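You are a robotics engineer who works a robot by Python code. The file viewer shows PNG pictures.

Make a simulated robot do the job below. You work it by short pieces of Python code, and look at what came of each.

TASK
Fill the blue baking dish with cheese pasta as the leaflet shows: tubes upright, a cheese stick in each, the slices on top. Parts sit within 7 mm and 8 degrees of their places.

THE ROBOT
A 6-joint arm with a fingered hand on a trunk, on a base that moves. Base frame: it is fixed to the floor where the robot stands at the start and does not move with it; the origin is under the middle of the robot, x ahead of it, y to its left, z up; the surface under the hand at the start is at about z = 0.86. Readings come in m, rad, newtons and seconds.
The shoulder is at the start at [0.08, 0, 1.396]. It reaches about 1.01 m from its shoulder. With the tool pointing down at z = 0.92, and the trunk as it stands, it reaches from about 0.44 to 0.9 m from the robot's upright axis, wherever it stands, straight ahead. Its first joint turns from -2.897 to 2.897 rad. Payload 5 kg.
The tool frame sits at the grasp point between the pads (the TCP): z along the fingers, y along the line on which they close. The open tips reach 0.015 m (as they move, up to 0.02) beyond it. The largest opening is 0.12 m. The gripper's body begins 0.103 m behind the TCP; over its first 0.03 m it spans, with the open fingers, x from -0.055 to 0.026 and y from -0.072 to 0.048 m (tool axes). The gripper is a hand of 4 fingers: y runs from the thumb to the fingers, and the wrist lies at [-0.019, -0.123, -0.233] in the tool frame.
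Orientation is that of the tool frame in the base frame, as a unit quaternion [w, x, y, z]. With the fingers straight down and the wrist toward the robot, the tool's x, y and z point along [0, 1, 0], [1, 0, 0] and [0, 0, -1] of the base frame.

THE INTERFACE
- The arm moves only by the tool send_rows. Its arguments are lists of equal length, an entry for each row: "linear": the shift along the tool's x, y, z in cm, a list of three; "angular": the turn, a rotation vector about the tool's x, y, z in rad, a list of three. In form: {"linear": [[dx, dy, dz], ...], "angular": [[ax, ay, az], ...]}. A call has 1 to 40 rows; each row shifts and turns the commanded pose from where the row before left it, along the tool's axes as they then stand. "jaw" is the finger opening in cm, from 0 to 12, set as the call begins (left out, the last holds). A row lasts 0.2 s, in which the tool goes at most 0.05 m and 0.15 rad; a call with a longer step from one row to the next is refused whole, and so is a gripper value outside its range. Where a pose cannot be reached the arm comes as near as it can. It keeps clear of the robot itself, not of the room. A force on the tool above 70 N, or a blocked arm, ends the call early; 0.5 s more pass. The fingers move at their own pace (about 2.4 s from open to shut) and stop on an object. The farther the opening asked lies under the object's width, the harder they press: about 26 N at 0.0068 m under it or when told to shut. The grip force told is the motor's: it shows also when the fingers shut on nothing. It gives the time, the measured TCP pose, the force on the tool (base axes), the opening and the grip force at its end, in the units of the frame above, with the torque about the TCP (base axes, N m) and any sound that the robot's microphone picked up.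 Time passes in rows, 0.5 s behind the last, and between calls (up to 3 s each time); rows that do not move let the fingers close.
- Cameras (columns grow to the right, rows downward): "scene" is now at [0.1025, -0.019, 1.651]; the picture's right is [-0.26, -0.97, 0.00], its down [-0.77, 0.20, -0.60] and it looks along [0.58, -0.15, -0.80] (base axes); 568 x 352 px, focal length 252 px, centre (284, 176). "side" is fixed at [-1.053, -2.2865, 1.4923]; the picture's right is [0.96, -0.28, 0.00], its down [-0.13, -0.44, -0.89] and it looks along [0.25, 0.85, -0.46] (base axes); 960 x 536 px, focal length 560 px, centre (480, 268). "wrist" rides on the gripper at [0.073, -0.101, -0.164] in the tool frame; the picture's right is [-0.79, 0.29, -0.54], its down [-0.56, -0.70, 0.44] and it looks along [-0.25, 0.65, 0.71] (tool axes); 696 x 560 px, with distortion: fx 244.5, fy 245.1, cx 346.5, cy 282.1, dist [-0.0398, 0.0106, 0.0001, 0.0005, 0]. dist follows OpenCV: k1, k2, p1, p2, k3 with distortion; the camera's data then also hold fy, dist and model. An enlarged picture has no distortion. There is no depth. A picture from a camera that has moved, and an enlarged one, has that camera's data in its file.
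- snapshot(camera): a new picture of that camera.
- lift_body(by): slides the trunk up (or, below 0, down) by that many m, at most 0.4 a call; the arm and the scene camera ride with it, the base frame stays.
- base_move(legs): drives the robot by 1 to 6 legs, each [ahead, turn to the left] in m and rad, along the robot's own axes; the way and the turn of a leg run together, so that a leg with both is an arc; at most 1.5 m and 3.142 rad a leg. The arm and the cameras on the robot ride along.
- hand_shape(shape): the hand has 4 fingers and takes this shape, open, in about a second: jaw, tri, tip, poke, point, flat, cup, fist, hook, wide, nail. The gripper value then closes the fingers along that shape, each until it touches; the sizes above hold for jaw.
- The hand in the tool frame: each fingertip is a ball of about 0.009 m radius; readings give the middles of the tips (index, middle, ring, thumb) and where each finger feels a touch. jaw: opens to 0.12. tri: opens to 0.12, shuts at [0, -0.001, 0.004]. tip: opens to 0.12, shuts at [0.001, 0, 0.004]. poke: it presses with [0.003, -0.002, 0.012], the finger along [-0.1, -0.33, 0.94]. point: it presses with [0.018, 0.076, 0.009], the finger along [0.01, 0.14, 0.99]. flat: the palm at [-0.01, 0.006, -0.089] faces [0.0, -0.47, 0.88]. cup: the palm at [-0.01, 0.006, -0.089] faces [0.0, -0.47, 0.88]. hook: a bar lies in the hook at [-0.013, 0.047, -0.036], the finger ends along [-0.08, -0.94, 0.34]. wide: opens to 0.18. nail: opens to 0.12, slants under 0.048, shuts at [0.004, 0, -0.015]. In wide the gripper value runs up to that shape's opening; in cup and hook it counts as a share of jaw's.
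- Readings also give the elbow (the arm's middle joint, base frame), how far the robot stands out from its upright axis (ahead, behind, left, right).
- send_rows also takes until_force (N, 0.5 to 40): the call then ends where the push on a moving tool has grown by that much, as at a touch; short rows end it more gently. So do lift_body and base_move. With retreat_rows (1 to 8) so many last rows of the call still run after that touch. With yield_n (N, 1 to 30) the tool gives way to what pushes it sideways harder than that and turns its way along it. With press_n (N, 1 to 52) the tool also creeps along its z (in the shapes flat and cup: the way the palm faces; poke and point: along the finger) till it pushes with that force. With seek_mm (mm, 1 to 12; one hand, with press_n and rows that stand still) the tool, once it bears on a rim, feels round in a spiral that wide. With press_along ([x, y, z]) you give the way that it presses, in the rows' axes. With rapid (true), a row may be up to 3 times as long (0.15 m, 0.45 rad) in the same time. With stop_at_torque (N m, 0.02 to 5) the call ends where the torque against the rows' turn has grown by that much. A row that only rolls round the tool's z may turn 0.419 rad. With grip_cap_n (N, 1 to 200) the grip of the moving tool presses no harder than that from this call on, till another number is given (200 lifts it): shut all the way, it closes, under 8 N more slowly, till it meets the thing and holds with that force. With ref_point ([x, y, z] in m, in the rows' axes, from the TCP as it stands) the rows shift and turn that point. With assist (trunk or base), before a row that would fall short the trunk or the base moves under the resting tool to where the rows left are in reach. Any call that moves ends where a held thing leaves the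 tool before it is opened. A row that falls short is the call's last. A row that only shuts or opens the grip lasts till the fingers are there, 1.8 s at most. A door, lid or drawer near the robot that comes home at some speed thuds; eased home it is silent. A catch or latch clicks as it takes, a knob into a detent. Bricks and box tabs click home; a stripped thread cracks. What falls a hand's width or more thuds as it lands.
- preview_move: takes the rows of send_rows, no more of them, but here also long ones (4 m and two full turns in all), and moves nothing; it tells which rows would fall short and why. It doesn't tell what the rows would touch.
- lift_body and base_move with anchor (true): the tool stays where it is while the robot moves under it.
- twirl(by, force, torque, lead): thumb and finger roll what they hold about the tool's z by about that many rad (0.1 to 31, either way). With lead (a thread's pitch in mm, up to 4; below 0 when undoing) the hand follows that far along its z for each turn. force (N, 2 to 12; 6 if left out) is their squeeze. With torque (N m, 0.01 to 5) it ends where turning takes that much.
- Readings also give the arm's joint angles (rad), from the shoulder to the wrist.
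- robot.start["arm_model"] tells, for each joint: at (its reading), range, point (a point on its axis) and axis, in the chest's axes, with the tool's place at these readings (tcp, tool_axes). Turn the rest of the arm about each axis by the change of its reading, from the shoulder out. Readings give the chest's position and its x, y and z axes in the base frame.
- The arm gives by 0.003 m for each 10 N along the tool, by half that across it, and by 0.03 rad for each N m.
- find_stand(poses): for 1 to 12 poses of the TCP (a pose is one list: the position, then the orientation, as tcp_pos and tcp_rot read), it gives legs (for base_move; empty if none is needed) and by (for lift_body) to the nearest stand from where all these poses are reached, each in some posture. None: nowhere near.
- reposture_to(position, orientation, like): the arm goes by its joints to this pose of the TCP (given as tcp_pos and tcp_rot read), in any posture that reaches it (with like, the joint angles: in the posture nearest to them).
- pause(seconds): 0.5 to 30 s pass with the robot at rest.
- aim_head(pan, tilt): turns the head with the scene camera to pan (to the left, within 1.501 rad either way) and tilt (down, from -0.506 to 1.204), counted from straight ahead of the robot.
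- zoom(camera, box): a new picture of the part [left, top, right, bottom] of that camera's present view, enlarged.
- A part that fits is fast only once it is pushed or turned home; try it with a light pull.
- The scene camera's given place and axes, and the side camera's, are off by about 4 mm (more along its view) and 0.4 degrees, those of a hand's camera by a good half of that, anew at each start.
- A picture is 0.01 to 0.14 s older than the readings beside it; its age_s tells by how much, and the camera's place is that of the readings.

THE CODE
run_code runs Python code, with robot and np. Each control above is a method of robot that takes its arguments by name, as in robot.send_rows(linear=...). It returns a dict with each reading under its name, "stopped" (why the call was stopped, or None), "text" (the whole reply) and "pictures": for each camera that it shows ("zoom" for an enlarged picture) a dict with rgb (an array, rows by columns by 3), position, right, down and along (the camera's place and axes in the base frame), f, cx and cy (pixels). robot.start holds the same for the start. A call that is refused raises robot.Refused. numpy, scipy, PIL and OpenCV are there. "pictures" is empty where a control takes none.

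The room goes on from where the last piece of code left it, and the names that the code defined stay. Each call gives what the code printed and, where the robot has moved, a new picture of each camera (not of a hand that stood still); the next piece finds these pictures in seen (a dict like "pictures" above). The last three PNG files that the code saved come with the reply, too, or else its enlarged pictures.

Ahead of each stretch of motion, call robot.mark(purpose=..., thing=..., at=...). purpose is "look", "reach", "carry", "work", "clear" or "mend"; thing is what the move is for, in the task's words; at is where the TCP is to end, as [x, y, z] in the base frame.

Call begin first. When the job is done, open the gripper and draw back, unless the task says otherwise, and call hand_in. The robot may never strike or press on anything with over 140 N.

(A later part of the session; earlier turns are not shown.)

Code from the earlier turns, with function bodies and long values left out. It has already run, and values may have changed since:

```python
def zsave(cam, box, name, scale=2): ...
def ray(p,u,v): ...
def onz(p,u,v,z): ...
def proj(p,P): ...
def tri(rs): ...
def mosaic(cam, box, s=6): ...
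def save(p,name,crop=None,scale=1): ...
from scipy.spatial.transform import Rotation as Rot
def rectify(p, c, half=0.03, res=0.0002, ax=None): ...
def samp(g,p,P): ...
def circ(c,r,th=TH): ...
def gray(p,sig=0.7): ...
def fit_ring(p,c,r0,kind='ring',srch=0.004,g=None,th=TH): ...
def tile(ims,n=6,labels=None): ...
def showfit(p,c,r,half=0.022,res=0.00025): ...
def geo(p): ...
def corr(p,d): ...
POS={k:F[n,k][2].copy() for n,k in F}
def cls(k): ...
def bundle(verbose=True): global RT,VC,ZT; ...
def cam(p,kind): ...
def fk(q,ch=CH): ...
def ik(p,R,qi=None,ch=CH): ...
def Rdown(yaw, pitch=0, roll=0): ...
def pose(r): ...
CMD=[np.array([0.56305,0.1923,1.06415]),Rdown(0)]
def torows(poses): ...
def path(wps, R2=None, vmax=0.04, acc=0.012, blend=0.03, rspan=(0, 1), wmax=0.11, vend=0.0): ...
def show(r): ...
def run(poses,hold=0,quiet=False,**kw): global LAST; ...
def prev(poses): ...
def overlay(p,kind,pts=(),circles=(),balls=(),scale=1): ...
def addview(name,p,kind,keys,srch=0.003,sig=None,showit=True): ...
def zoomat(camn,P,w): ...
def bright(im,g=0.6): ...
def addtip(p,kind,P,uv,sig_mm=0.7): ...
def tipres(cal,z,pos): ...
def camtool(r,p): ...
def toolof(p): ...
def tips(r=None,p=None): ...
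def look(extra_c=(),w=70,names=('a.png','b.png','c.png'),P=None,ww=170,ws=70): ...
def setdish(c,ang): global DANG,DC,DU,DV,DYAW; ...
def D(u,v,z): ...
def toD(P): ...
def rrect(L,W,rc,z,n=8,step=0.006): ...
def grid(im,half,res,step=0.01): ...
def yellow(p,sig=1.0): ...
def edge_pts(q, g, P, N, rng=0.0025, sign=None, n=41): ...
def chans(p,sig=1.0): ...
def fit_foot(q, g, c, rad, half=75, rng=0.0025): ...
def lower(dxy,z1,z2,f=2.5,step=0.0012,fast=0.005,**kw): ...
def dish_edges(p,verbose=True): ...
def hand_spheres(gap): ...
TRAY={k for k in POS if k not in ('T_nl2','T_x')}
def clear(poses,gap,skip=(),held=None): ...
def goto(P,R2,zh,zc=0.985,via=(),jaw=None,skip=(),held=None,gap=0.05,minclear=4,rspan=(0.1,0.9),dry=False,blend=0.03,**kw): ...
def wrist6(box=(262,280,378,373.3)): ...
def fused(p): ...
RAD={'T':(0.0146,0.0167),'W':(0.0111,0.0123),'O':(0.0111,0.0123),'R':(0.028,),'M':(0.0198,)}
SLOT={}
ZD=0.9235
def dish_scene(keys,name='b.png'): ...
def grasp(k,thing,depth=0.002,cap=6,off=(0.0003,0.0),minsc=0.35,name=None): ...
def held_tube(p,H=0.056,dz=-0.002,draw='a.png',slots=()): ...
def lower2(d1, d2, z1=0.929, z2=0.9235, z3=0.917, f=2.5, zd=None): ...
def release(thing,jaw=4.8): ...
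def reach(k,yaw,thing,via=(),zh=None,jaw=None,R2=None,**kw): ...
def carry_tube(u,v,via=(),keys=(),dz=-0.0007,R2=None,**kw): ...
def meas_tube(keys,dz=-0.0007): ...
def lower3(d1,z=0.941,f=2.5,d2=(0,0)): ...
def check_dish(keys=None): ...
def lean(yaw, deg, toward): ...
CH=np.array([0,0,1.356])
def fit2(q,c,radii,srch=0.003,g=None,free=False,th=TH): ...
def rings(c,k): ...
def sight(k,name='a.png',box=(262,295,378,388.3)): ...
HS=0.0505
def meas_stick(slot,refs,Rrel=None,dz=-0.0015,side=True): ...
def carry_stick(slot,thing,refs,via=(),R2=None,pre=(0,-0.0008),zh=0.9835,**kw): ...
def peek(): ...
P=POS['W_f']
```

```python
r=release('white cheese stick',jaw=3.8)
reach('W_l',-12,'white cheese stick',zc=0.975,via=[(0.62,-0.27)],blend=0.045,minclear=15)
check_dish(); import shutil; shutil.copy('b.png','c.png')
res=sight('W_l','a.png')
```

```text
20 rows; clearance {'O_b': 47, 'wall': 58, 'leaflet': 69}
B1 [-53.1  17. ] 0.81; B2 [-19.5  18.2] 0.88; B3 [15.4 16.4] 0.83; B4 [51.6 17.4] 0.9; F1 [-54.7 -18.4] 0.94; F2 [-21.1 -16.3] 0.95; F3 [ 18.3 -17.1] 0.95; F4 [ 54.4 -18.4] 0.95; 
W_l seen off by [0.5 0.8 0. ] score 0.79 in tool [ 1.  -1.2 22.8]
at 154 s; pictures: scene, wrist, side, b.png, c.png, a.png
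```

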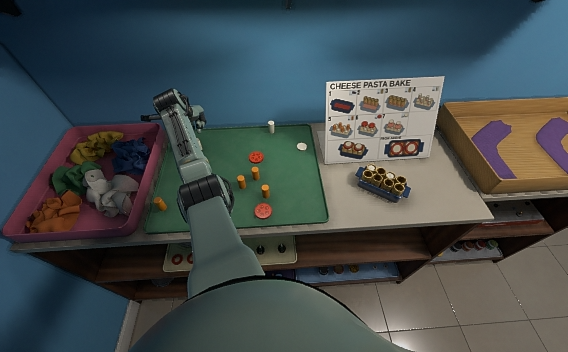

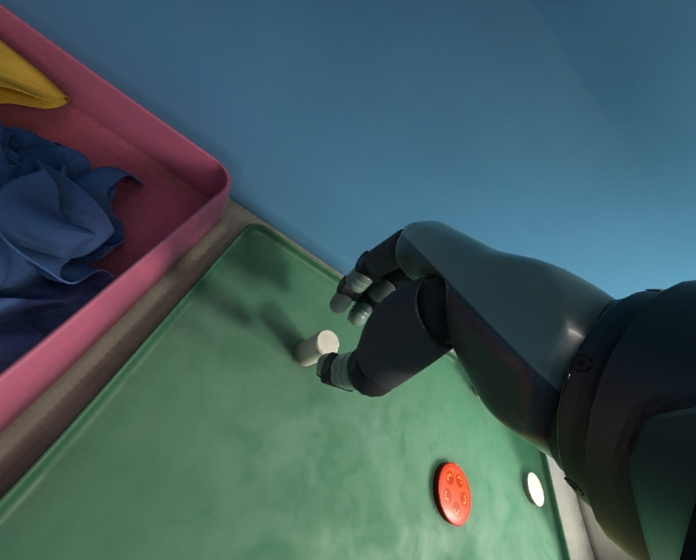

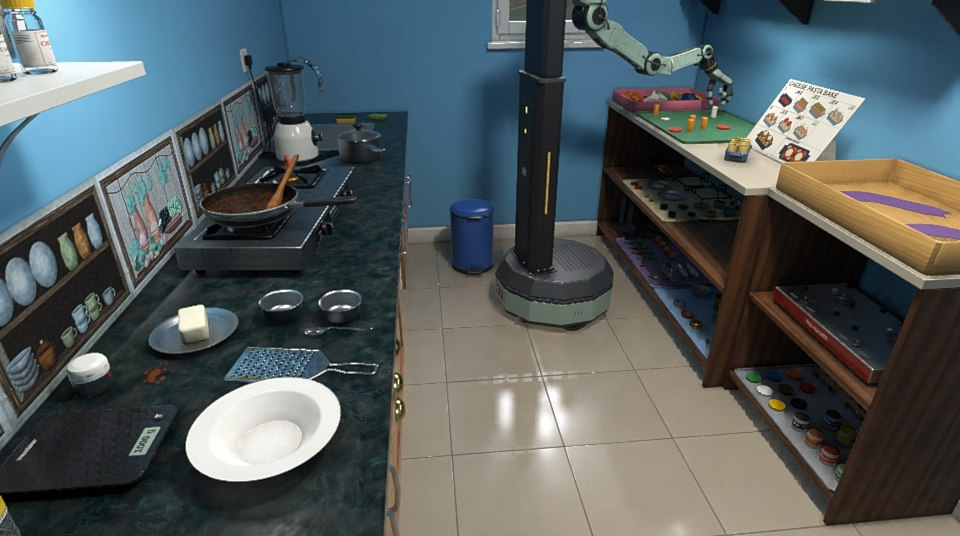

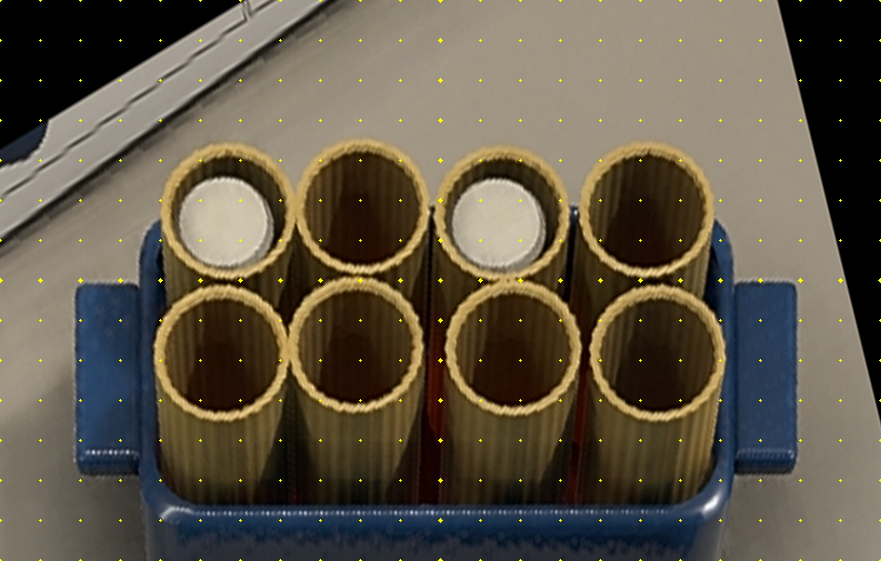

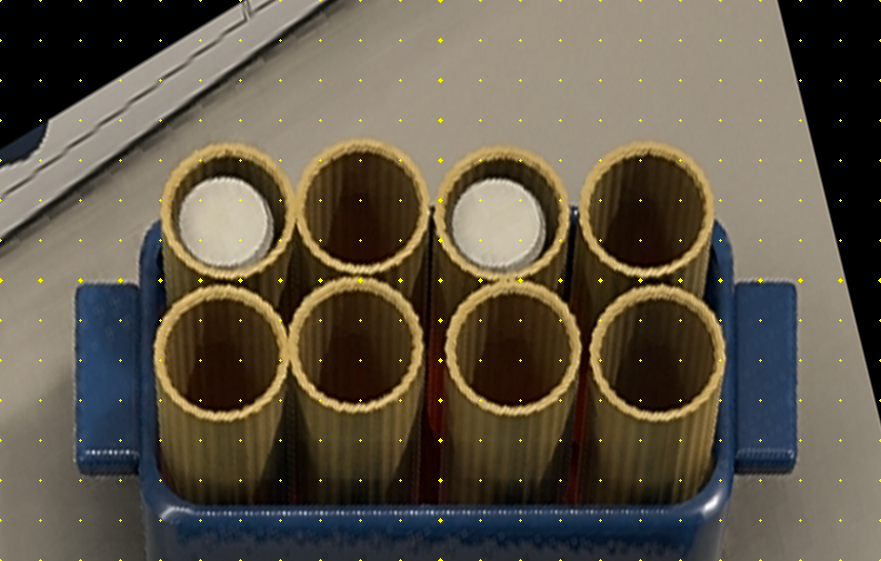

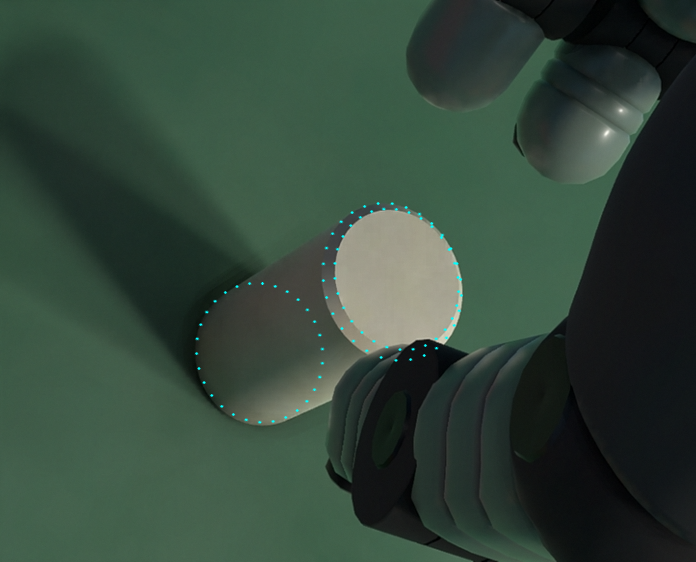

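```python
grasp('W_l','white cheese stick',depth=0.0015,off=(0.0008,0.0012))
ft,tp_=carry_stick('F2','white cheese stick',['F1','B1','F2'],via=[(0.62,-0.27)],blend=0.04,minclear=10,pre=(0.0005,-0.002))
```

```text
W_l seen off by [0.6 0.8 0. ] score 0.79 in tool [ 1.  -1.2 22.8]
t 156.4 stop None tcp [0.8814 0.139  0.9151] err mm [ 4.4  0.6 -2.1] deg [ 0.18  0.14 -0.5 ] F [-0.8, 0.3, 0.5] gap 0.0152 grip 4.6 chest 1.3558
    mean force: [0.01, 0.19, 0.19]
    fingertips: [[0.0128, 0.0159, 0.0048], [-0.0112, 0.0158, 0.0043], [-0.0328, -0.0087, -0.0709], [0.0, -0.0205, 0.0043]]
    touch: [[0.0083, 0.0104, 0.0048], [-0.0061, 0.0112, 0.0045], -, [0.0005, -0.0123, 0.0039]]
    joints allow a turn about the tool's z of: [0.349, -0.873]
20 rows; clearance {'O_b': 58, 'wall': 70, 'R_b': 77}
t 160.8 stop None tcp [ 0.5329 -0.4602  0.9829] err mm [ 3.2 -0.2 -0.6] deg [-0.11 -0.04 -0.04] F [-0.1, 0.1, -0.6] gap 0.0142 grip 6.5 chest 1.3558
    fingertips: [[0.0102, 0.0159, 0.0059], [-0.0112, 0.0158, 0.0043], [-0.0325, -0.0049, -0.0772], [0.0, -0.0205, 0.0043]]
    touch: [[0.0082, 0.0102, 0.0054], [-0.0057, 0.0104, 0.0048], -, [-0.0003, -0.0114, 0.0052]]
    joints allow a turn about the tool's z of: [1.396, -1.745]
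F1 [0.4 1.3] 0.9; B1 [0.5 1.2] 0.9; F2 [0.3 1.5] 0.64; 
from the bore: foot [-1.1 -2.7] top [-2.5 -1.4] foot z 0.9339 fit 0.55 0.06 in tool [ 1.2 -0.2 -1.5]
at 161 s; pictures: scene, wrist, side, a.png, b.png
```

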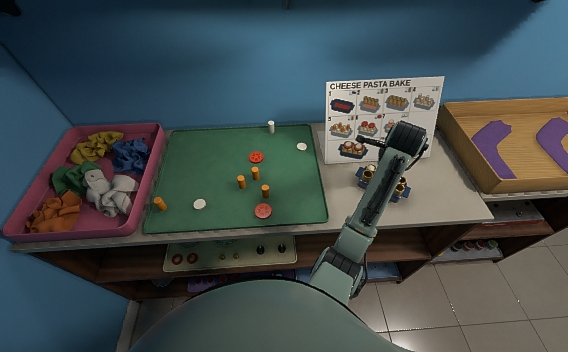

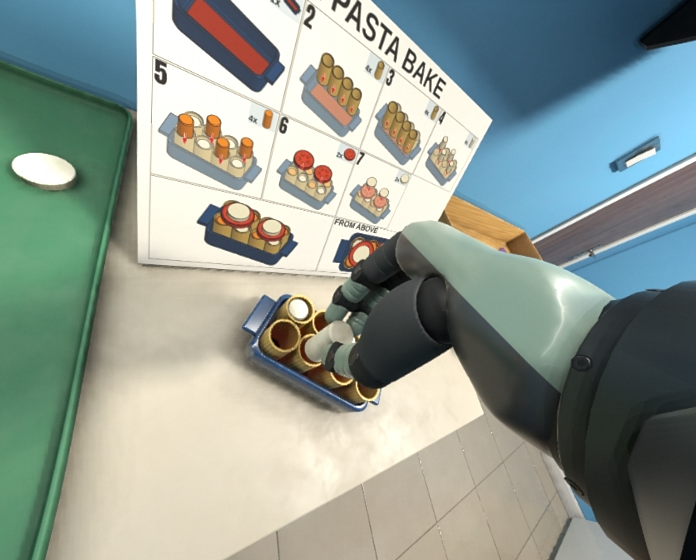

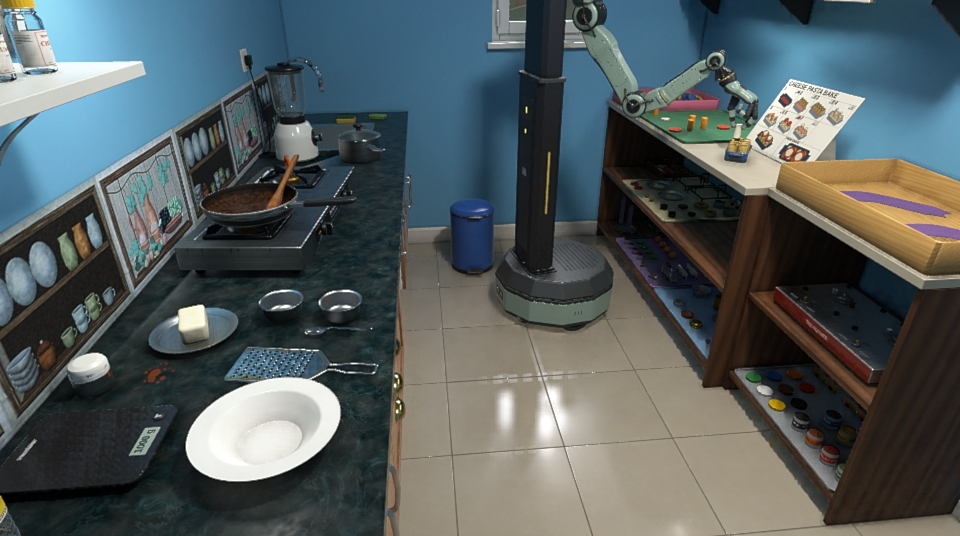

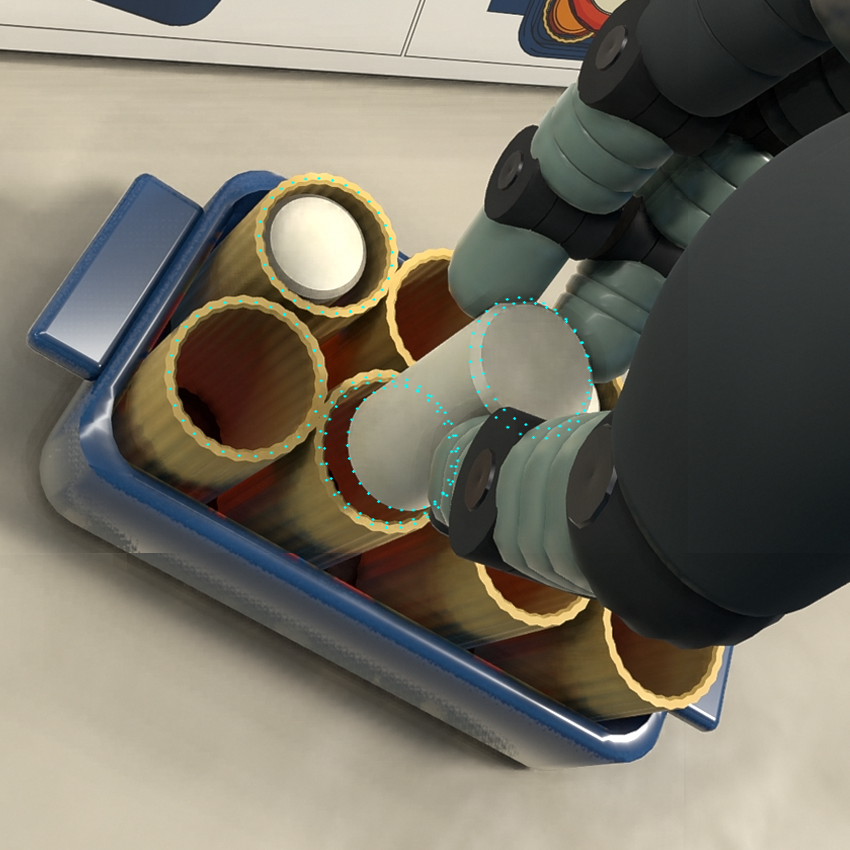

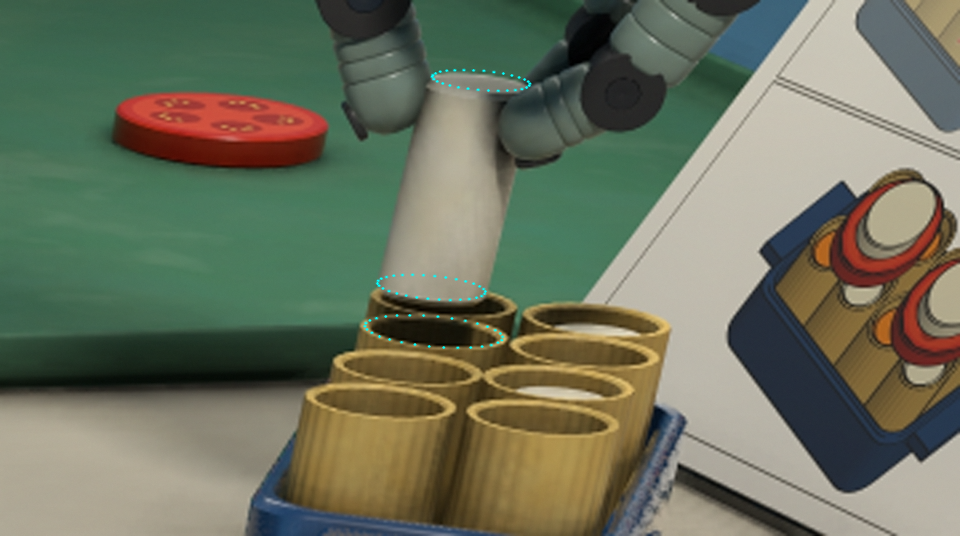

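```python
r=lower3((0.001,0.0013),z=0.9408,d2=(0.0004,-0.0004))
peek()
POS['W_f'][:2]=[0.9082,-0.1694]
P=POS['W_f']
for y,ln in ((-72,16),(-75,18),(-75,20),(-78,20),(-78,22)):
    R2=lean(y,ln,169.6); print(y,ln,clear([(P+[0,0,0.03],R2),(P-[0,0,0.005],R2)],0.036,skip=('W_f',)),ik(P-[0,0,0.005],R2,ch=CH))
    lin,angl=torows([(P-[0,0,0.005],R2)]); print(robot.preview_move(linear=lin,angular=angl)['text'][:200])
```

```text
t 163.0 stop None tcp [ 0.5316 -0.4621  0.9408] err mm [ 2.3 -0.4  0. ] deg [-0.21 -0.09 -0.04] F [0.6, -1.0, -0.3] gap 0.0142 grip 5.7 chest 1.3558
    fingertips: [[0.0102, 0.0159, 0.0059], [-0.0112, 0.0158, 0.0043], [-0.0325, -0.0049, -0.0772], [0.0, -0.0205, 0.0043]]
    touch: [[0.0087, 0.0094, 0.0052], [-0.0052, 0.0115, 0.0037], -, [-0.0003, -0.0118, 0.0046]]
    joints allow a turn about the tool's z of: [1.571, -1.92]
-72 16 {'wall': 9, 'R_b': 105, 'M_r': 108} (array([ 0.06714897,  1.14989925,  0.        ,  0.20845182, -0.78562666,
       -0.96394251,  1.6065218 ]), np.float64(0.0011546260114770218))
would fall short: row 1 (row 1: the arm is stretched; short by 0.006 m and 0.0 rad; the last pose is in reach with the trunk moved by -0.05 m; with assist the robot looks for a place from which the ro
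-75 18 {'wall': 11, 'R_b': 106, 'M_r': 107} (array([ 0.0613716 ,  1.14543596,  0.        ,  0.20823525, -0.80776394,
       -0.97346532,  1.68608718]), np.float64(0.0008723752829278183))
would fall short: row 1 (row 1: the arm is stretched; short by 0.005 m and 0.0 rad; the last pose is in reach with the trunk moved by -0.05 m; with assist the robot looks for a place from which the ro
-75 20 {'wall': 11, 'R_b': 105, 'M_r': 105} (array([ 0.05971058,  1.04683718,  0.        ,  0.40570373, -0.78316291,
       -1.02306558,  1.63303413]), np.float64(1.9482296909462942e-10))
every row is in reach
fingertips at the last pose, as now bent (base frame): [[0.927, -0.183, 0.913], [0.907, -0.189, 0.907], [0.854, -0.169, 0.974], [0.908, -0.151, 0.906]]
-78 20 {'wall': 13, 'M_r': 105, 'R_b': 106} (array([ 0.05606036,  1.14093194,  0.        ,  0.208595  , -0.82667413,
       -0.98305674,  1.76362409]), np.float64(0.0007126845221198514))
would fall short: row 1 (row 1: the arm is stretched; short by 0.005 m and 0.0 rad; the last pose is in reach with the trunk moved by -0.05 m; with assist the robot looks for a place from which the ro
-78 22 {'wall': 14, 'M_r': 104, 'R_b': 105} (array([ 0.05443829,  1.04154254,  0.        ,  0.40742504, -0.80202373,
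       -1.03168605,  1.70945709]), np.float64(8.685624098707528e-11))
every row is in reach
fingertips at the last pose, as now bent (base frame): [[0.926, -0.184, 0.913], [0.906, -0.189, 0.906], [0.852, -0.167, 0.972], [0.909, -0.151, 0.906]]
at 163 s; pictures: scene, wrist, side, b.png, a.png
```

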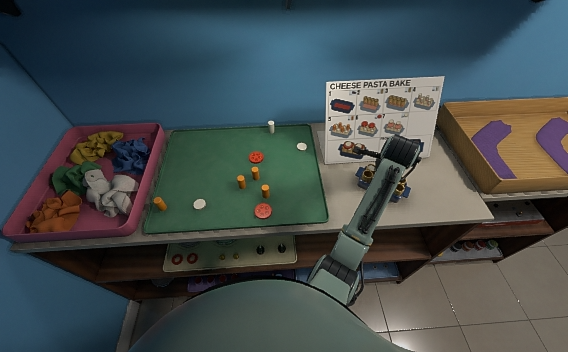

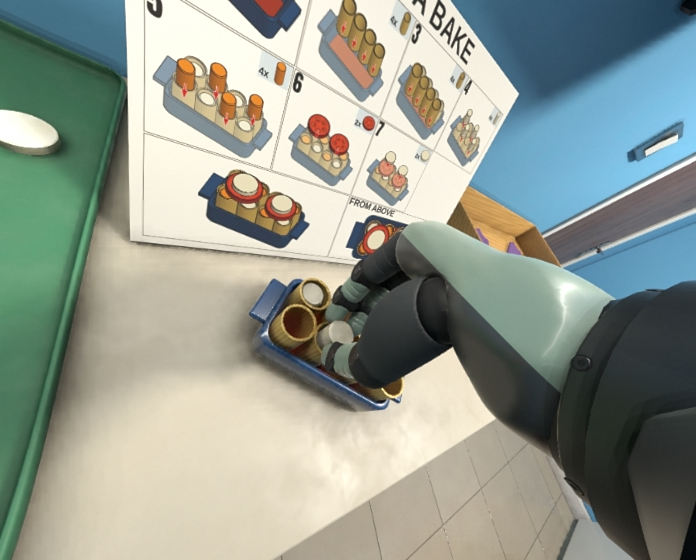

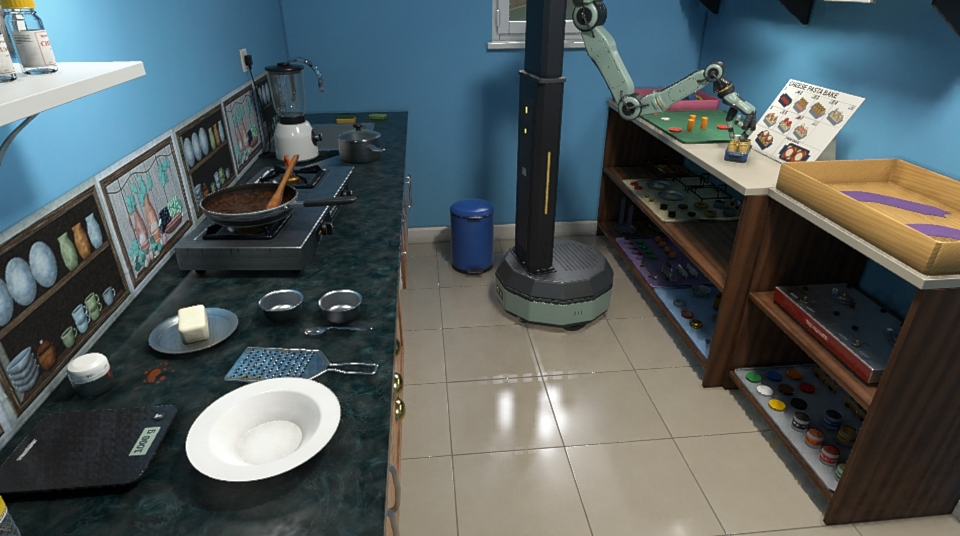

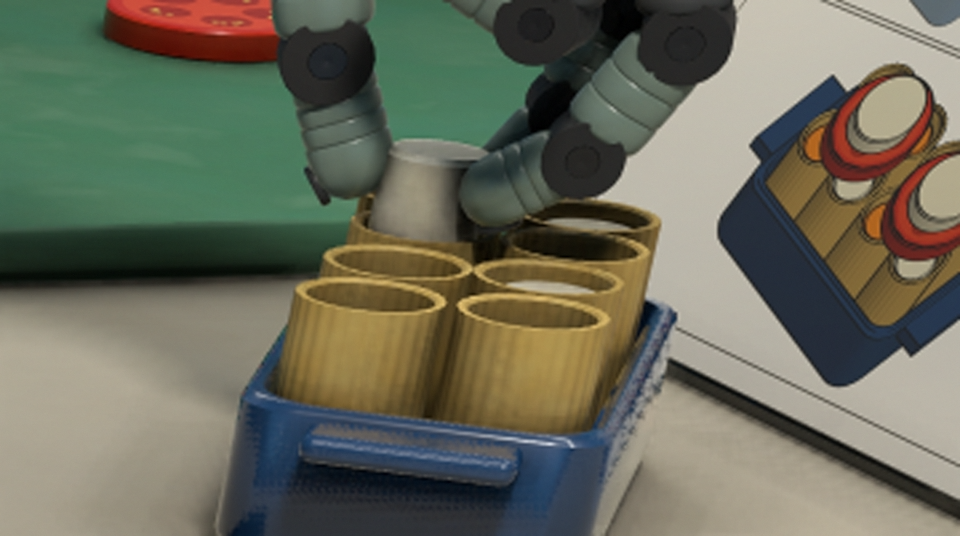

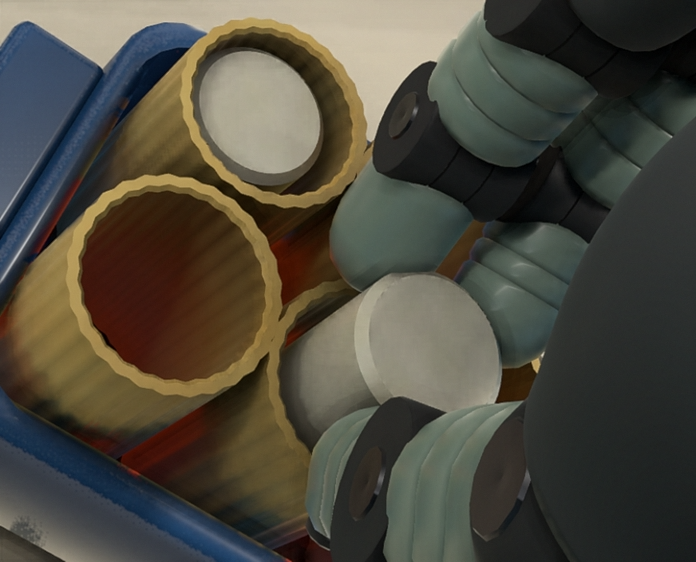

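```python
r=release('white cheese stick',jaw=3.7)
RW=lean(-76,21,169.6); P=POS['W_f']; GC=np.array([0.0005,0.0008,0.0045])
goal=P-[0,0,0.0095]-RW@GC; print(goal)
robot.mark(purpose='reach',thing='white cheese stick',at=goal.tolist())
hv=goal-[0.003,0,0]; p0=CMD[0]
ps=path([[p0[0],p0[1],0.975],[0.63,-0.27,0.975],[hv[0]-0.035,hv[1],0.975],[hv[0],hv[1],0.943]],RW,vmax=0.047,acc=0.011,blend=0.045,rspan=(0.3,0.85))
c=clear([tuple(CMD)]+ps,0.038); print(len(ps),c)
lin,angl=torows(ps); tx=robot.preview_move(linear=lin,angular=angl)['text']; print(tx)
assert tx.startswith('every row') and min(c.values())>5
r=run(ps,hold=1)
check_dish()
res=sight('W_f','c.png',box=(240,270,370,374.6))
zs=zoomat('scene',P+[0,0,0.05],70); save(overlay(zs,'scene',balls=tips(),scale=1.5),'a.png')
```

```text
[ 0.90598649 -0.16846303  0.9119195 ]
16 {'W_f': 15, 'wall': 17, 'leaflet': 54}
every row is in reach
fingertips at the last pose, as now bent (base frame): [[0.924, -0.194, 0.946], [0.904, -0.198, 0.939], [0.851, -0.166, 0.993], [0.901, -0.142, 0.936]]
t 168.2 stop None tcp [ 0.9065 -0.169   0.9424] err mm [ 3.5 -0.5 -0.6] deg [-0.05  0.09 -0.11] F [0.4, 0.0, 0.5] gap 0.0373 grip 0.1 chest 1.3558
    fingertips: [[0.0112, 0.0279, 0.0048], [-0.0113, 0.0271, 0.0046], [-0.0332, -0.0078, -0.0661], [0.0005, -0.0289, 0.0027]]
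    joints allow a turn about the tool's z of: [0.0, -2.094]
B1 [-53.   17.1] 0.8; B2 [-19.4  18.4] 0.88; B3 [15.5 16.3] 0.83; B4 [51.6 17.4] 0.9; F1 [-54.6 -18.4] 0.94; F2 [-21.1 -16. ] 0.91; F3 [ 18.3 -17.1] 0.96; F4 [ 54.5 -18.3] 0.95; 
W_f seen off by [ 1.3 -0.6  0. ] score 0.73 in tool [-5.3 -2.5 24.4]
at 168 s; pictures: scene, wrist, side, b.png, c.png, a.png
```

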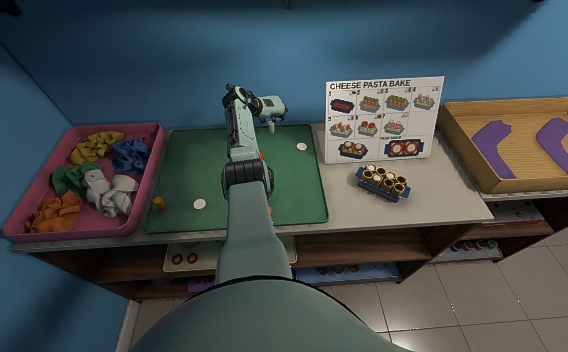

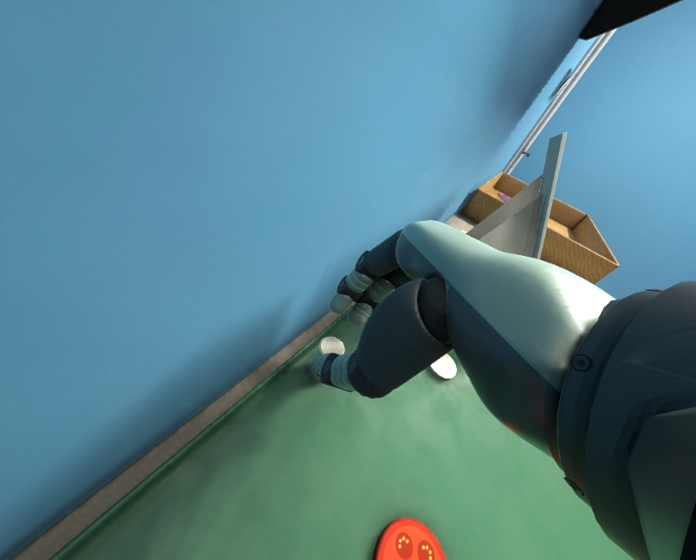

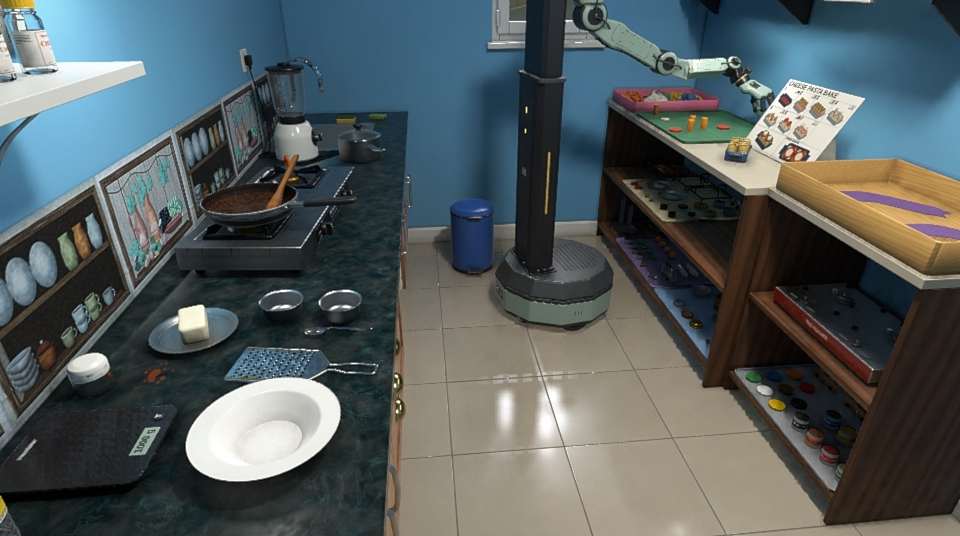

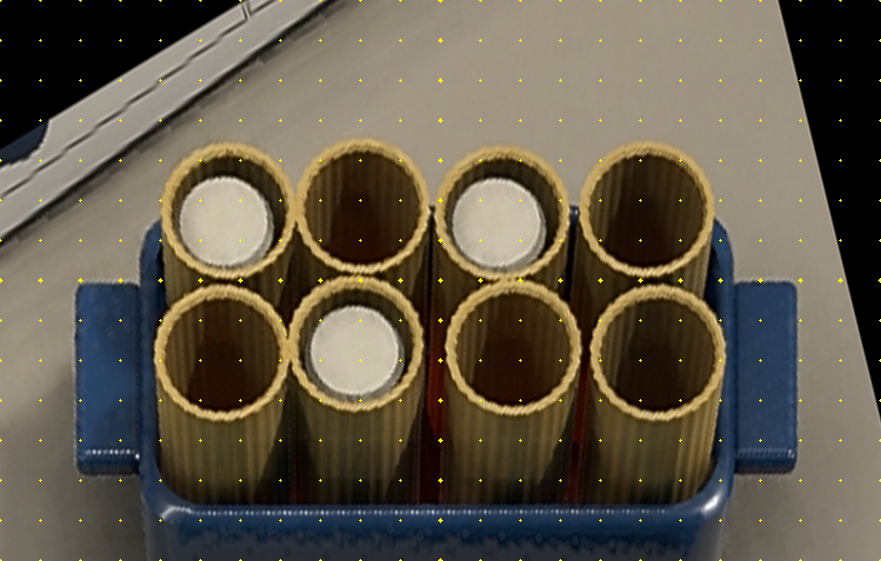

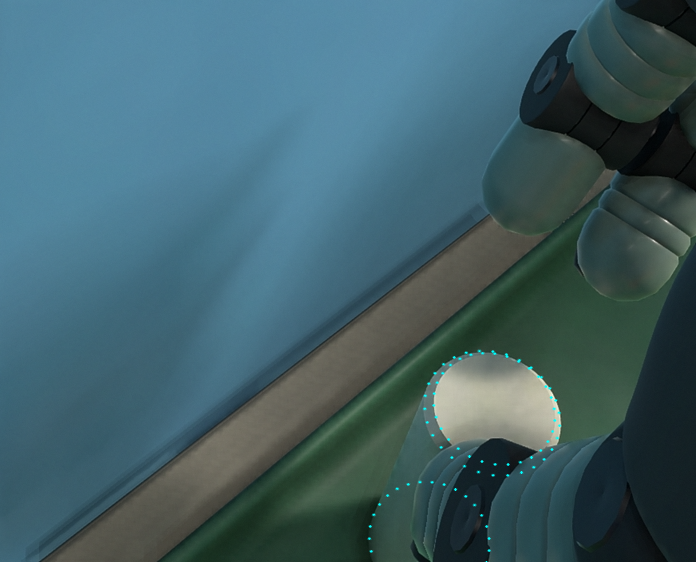

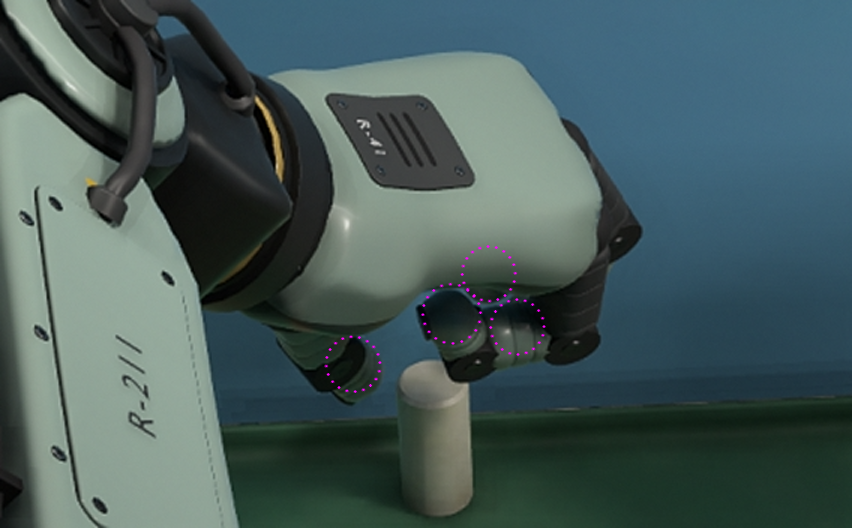

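```python
cc,sc,t,R=res
goal=cc-[0,0,0.0095]-R@GC; g=CMD[0]+(goal-t); print(goal,g)
ps=path([g],vmax=0.008); prev(ps)
r=run(ps,until_force=3)
assert not r['stopped']
r=run([],hold=1,jaw=0,grip_cap_n=6); TRAY.discard('W_f')
p=fused(wrist6((250,270,380,374.6))); q=cam(p,'wrist')
c2,kk,sc=fit2(q,cc,RAD['W'],0.004); print((c2-cc)*1000,sc)
save(overlay(p,'wrist',circles=rings(cc,'W')+[(cc-[0,0,HS],0.0123)]),'c.png')
zs=zoomat('scene',P,70); save(overlay(zs,'scene',balls=tips(),circles=[(cc-[0,0,HS],0.0123),(cc,0.011)],scale=1.5),'a.png')
```

```text
[ 0.90728929 -0.16908898  0.91192022] [ 0.90406297 -0.16805754  0.9125245 ]
every row is in reach
fingertips at the last pose, as now bent (base frame): [[0.925, -0.193, 0.916], [0.905, -0.198, 0.908], [0.852, -0.165, 0.962], [0.902, -0.141, 0.905]]
t 169.9 stop None tcp [ 0.9055 -0.1673  0.9122] err mm [ 1.4  0.8 -0.3] deg [-0.05  0.09 -0.11] F [-0.7, 0.1, 0.4] gap 0.0373 grip 0.2 chest 1.3558
    fingertips: [[0.0112, 0.0279, 0.0048], [-0.0113, 0.0271, 0.0046], [-0.0332, -0.0078, -0.0661], [0.0005, -0.0289, 0.0027]]
    joints allow a turn about the tool's z of: [0.0, -1.92]
t 171.2 stop None tcp [ 0.9056 -0.1672  0.9122] err mm [ 1.5  0.9 -0.3] deg [-0.05  0.09 -0.11] F [-0.5, 1.0, 0.8] gap 0.0177 grip 4.1 chest 1.3562
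    mean force: [-0.03, -0.08, 0.18]
    fingertips: [[0.011, 0.0158, 0.0052], [-0.0121, 0.0149, 0.0046], [-0.033, -0.0076, -0.0679], [0.0006, -0.0212, 0.0025]]
    touch: [[0.008, 0.01, 0.0024], [-0.0063, 0.0091, 0.0043], -, [0.0007, -0.0117, 0.0052]]
    joints allow a turn about the tool's z of: [0.0, -1.92]
[-1.54782288  3.00951627  0.        ] 0.7576398123124171
at 171 s; pictures: scene, wrist, side, c.png, a.png
```

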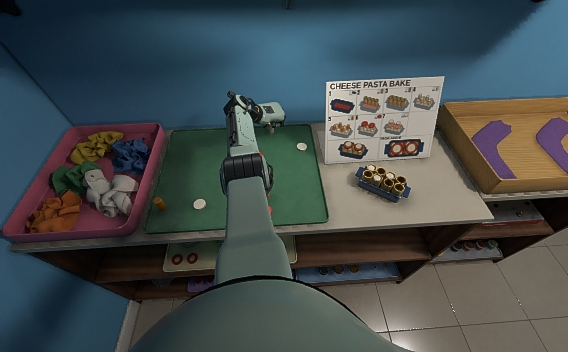

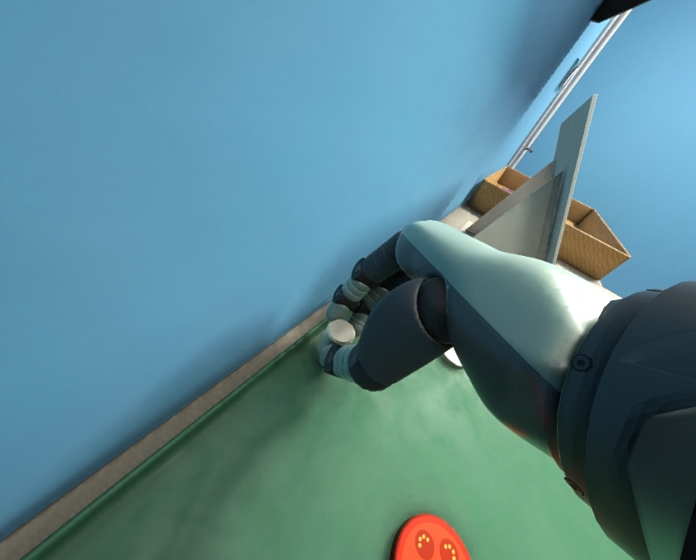

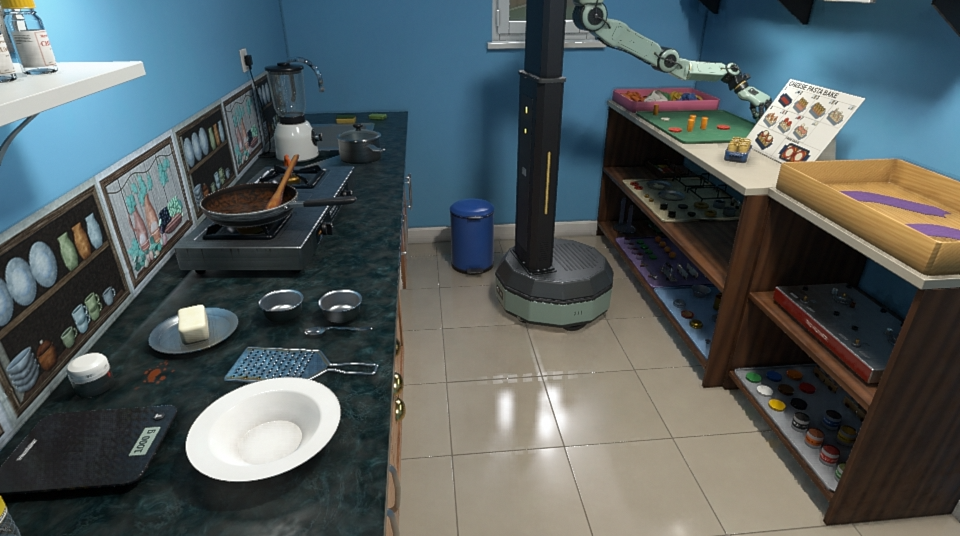

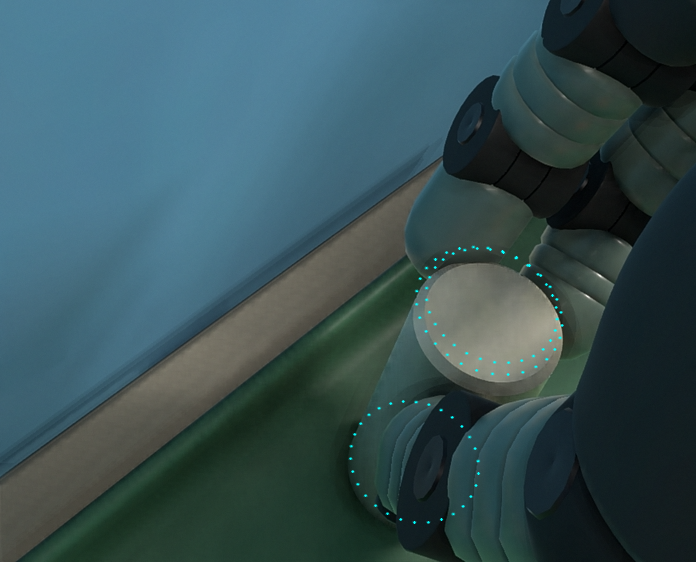

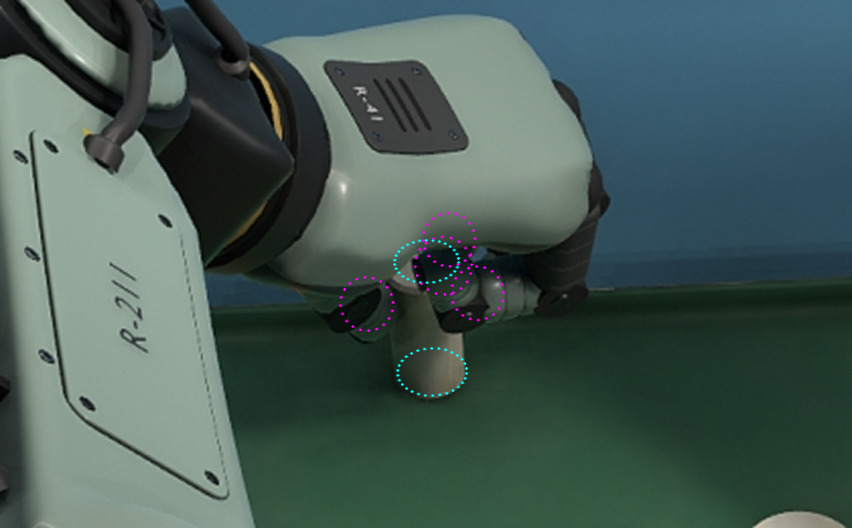

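```python
t,R=toolof(p)
top_t=R.T@(c2-t); foot_t=R.T@(cc-[0,0,HS]-t); print(top_t,foot_t)
ax=CMD[1]@(top_t-foot_t); ax/=np.linalg.norm(ax)
rv=np.cross(ax,[0,0,1]); R2=Rot.from_euler('z',28,degrees=True).as_matrix()@Rot.from_rotvec(rv).as_matrix()@CMD[1]
tg=D(*SLOT['F4'],0.9345)-R2@foot_t-np.array([0.002,-0.0005,-0.0005]); print(tg)
robot.mark(purpose='carry',thing='white cheese stick',at=(tg-[0,0,0.036]).tolist())
p0=CMD[0]
ps=path([[p0[0]-0.004,p0[1],0.965],[0.80,-0.18,1.0],[0.62,-0.28,1.0],[tg[0],tg[1],1.0],tg],R2,vmax=0.047,acc=0.011,blend=0.035,rspan=(0.25,0.9))
c=clear([tuple(CMD)]+ps,0.02); print(len(ps),c)
lin,angl=torows(ps); tx=robot.preview_move(linear=lin,angular=angl)['text']; print(tx)
assert tx.startswith('every row') and min(c.values())>5
r=run(ps,hold=1)
p=fused(mosaic('wrist',[235,260,405,430],s=5)); q=cam(p,'wrist'); t,R=toolof(p); g=chans(p,0.8)
T_,F_=t+R@top_t,t+R@foot_t
offs=[]
for k in ('F3','B3','F2'):
    c_,kk,s_=fit2(q,D(*SLOT[k],ZD),RAD['T'],0.003,g); print(k,((toD(c_)[:2]-SLOT[k])*1000).round(1),s_)
cs=rings(T_,'W')+[(F_,0.0123)]
print((toD(T_)[:2]-SLOT['F4'])*1000,(toD(F_)[:2]-SLOT['F4'])*1000,F_[2])
save(overlay(p,'wrist',circles=cs+[(D(*SLOT['F4'],ZD),RT)]),'a.png')
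zd=zoomat('side',(T_+D(0,0,0.9))/2,60); save(overlay(zd,'side',circles=cs+[(D(*SLOT['F4'],ZD),RT)]),'b.png')
zs=zoomat('scene',F_,60); save(overlay(zs,'scene',circles=cs+[(D(*SLOT['F4'],ZD),RT)],scale=1.5),'c.png')
```

```text
[ 0.00357509  0.00010107 -0.00395805] [-0.01223712 -0.00410244  0.04393775]
[ 0.47246303 -0.51352844  0.98074242]
18 {'wall': 20, 'leaflet': 76, 'M_r': 103}
every row is in reach
fingertips at the last pose, as now bent (base frame): [[0.495, -0.518, 0.981], [0.478, -0.532, 0.973], [0.427, -0.538, 1.034], [0.462, -0.497, 0.976]]
t 175.6 stop None tcp [ 0.4744 -0.5118  0.9789] err mm [ 1.9  1.7 -1.8] deg [ 0.09  0.05 -0.36] F [0.5, -0.8, 0.4] gap 0.0159 grip 5.7 chest 1.3562
    fingertips: [[0.0119, 0.0149, 0.0046], [-0.0112, 0.0148, 0.0042], [-0.0325, -0.0053, -0.0777], [0.0006, -0.0212, 0.0025]]
    touch: [[0.0087, 0.01, 0.0044], [-0.0074, 0.0085, 0.0045], -, [0.0007, -0.0133, 0.0043]]
    joints allow a turn about the tool's z of: [1.396, -1.92]
F3 [-0.6  0.1] 0.9462019510396528
B3 [-0.5  0. ] 0.9419511842258317
F2 [-0.4  0.1] 0.942981503998269
[-0.28368971 -1.07617855] [-0.40025643 -1.13491005] 0.9336855157750749
at 176 s; pictures: scene, wrist, side, a.png, b.png, c.png
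```

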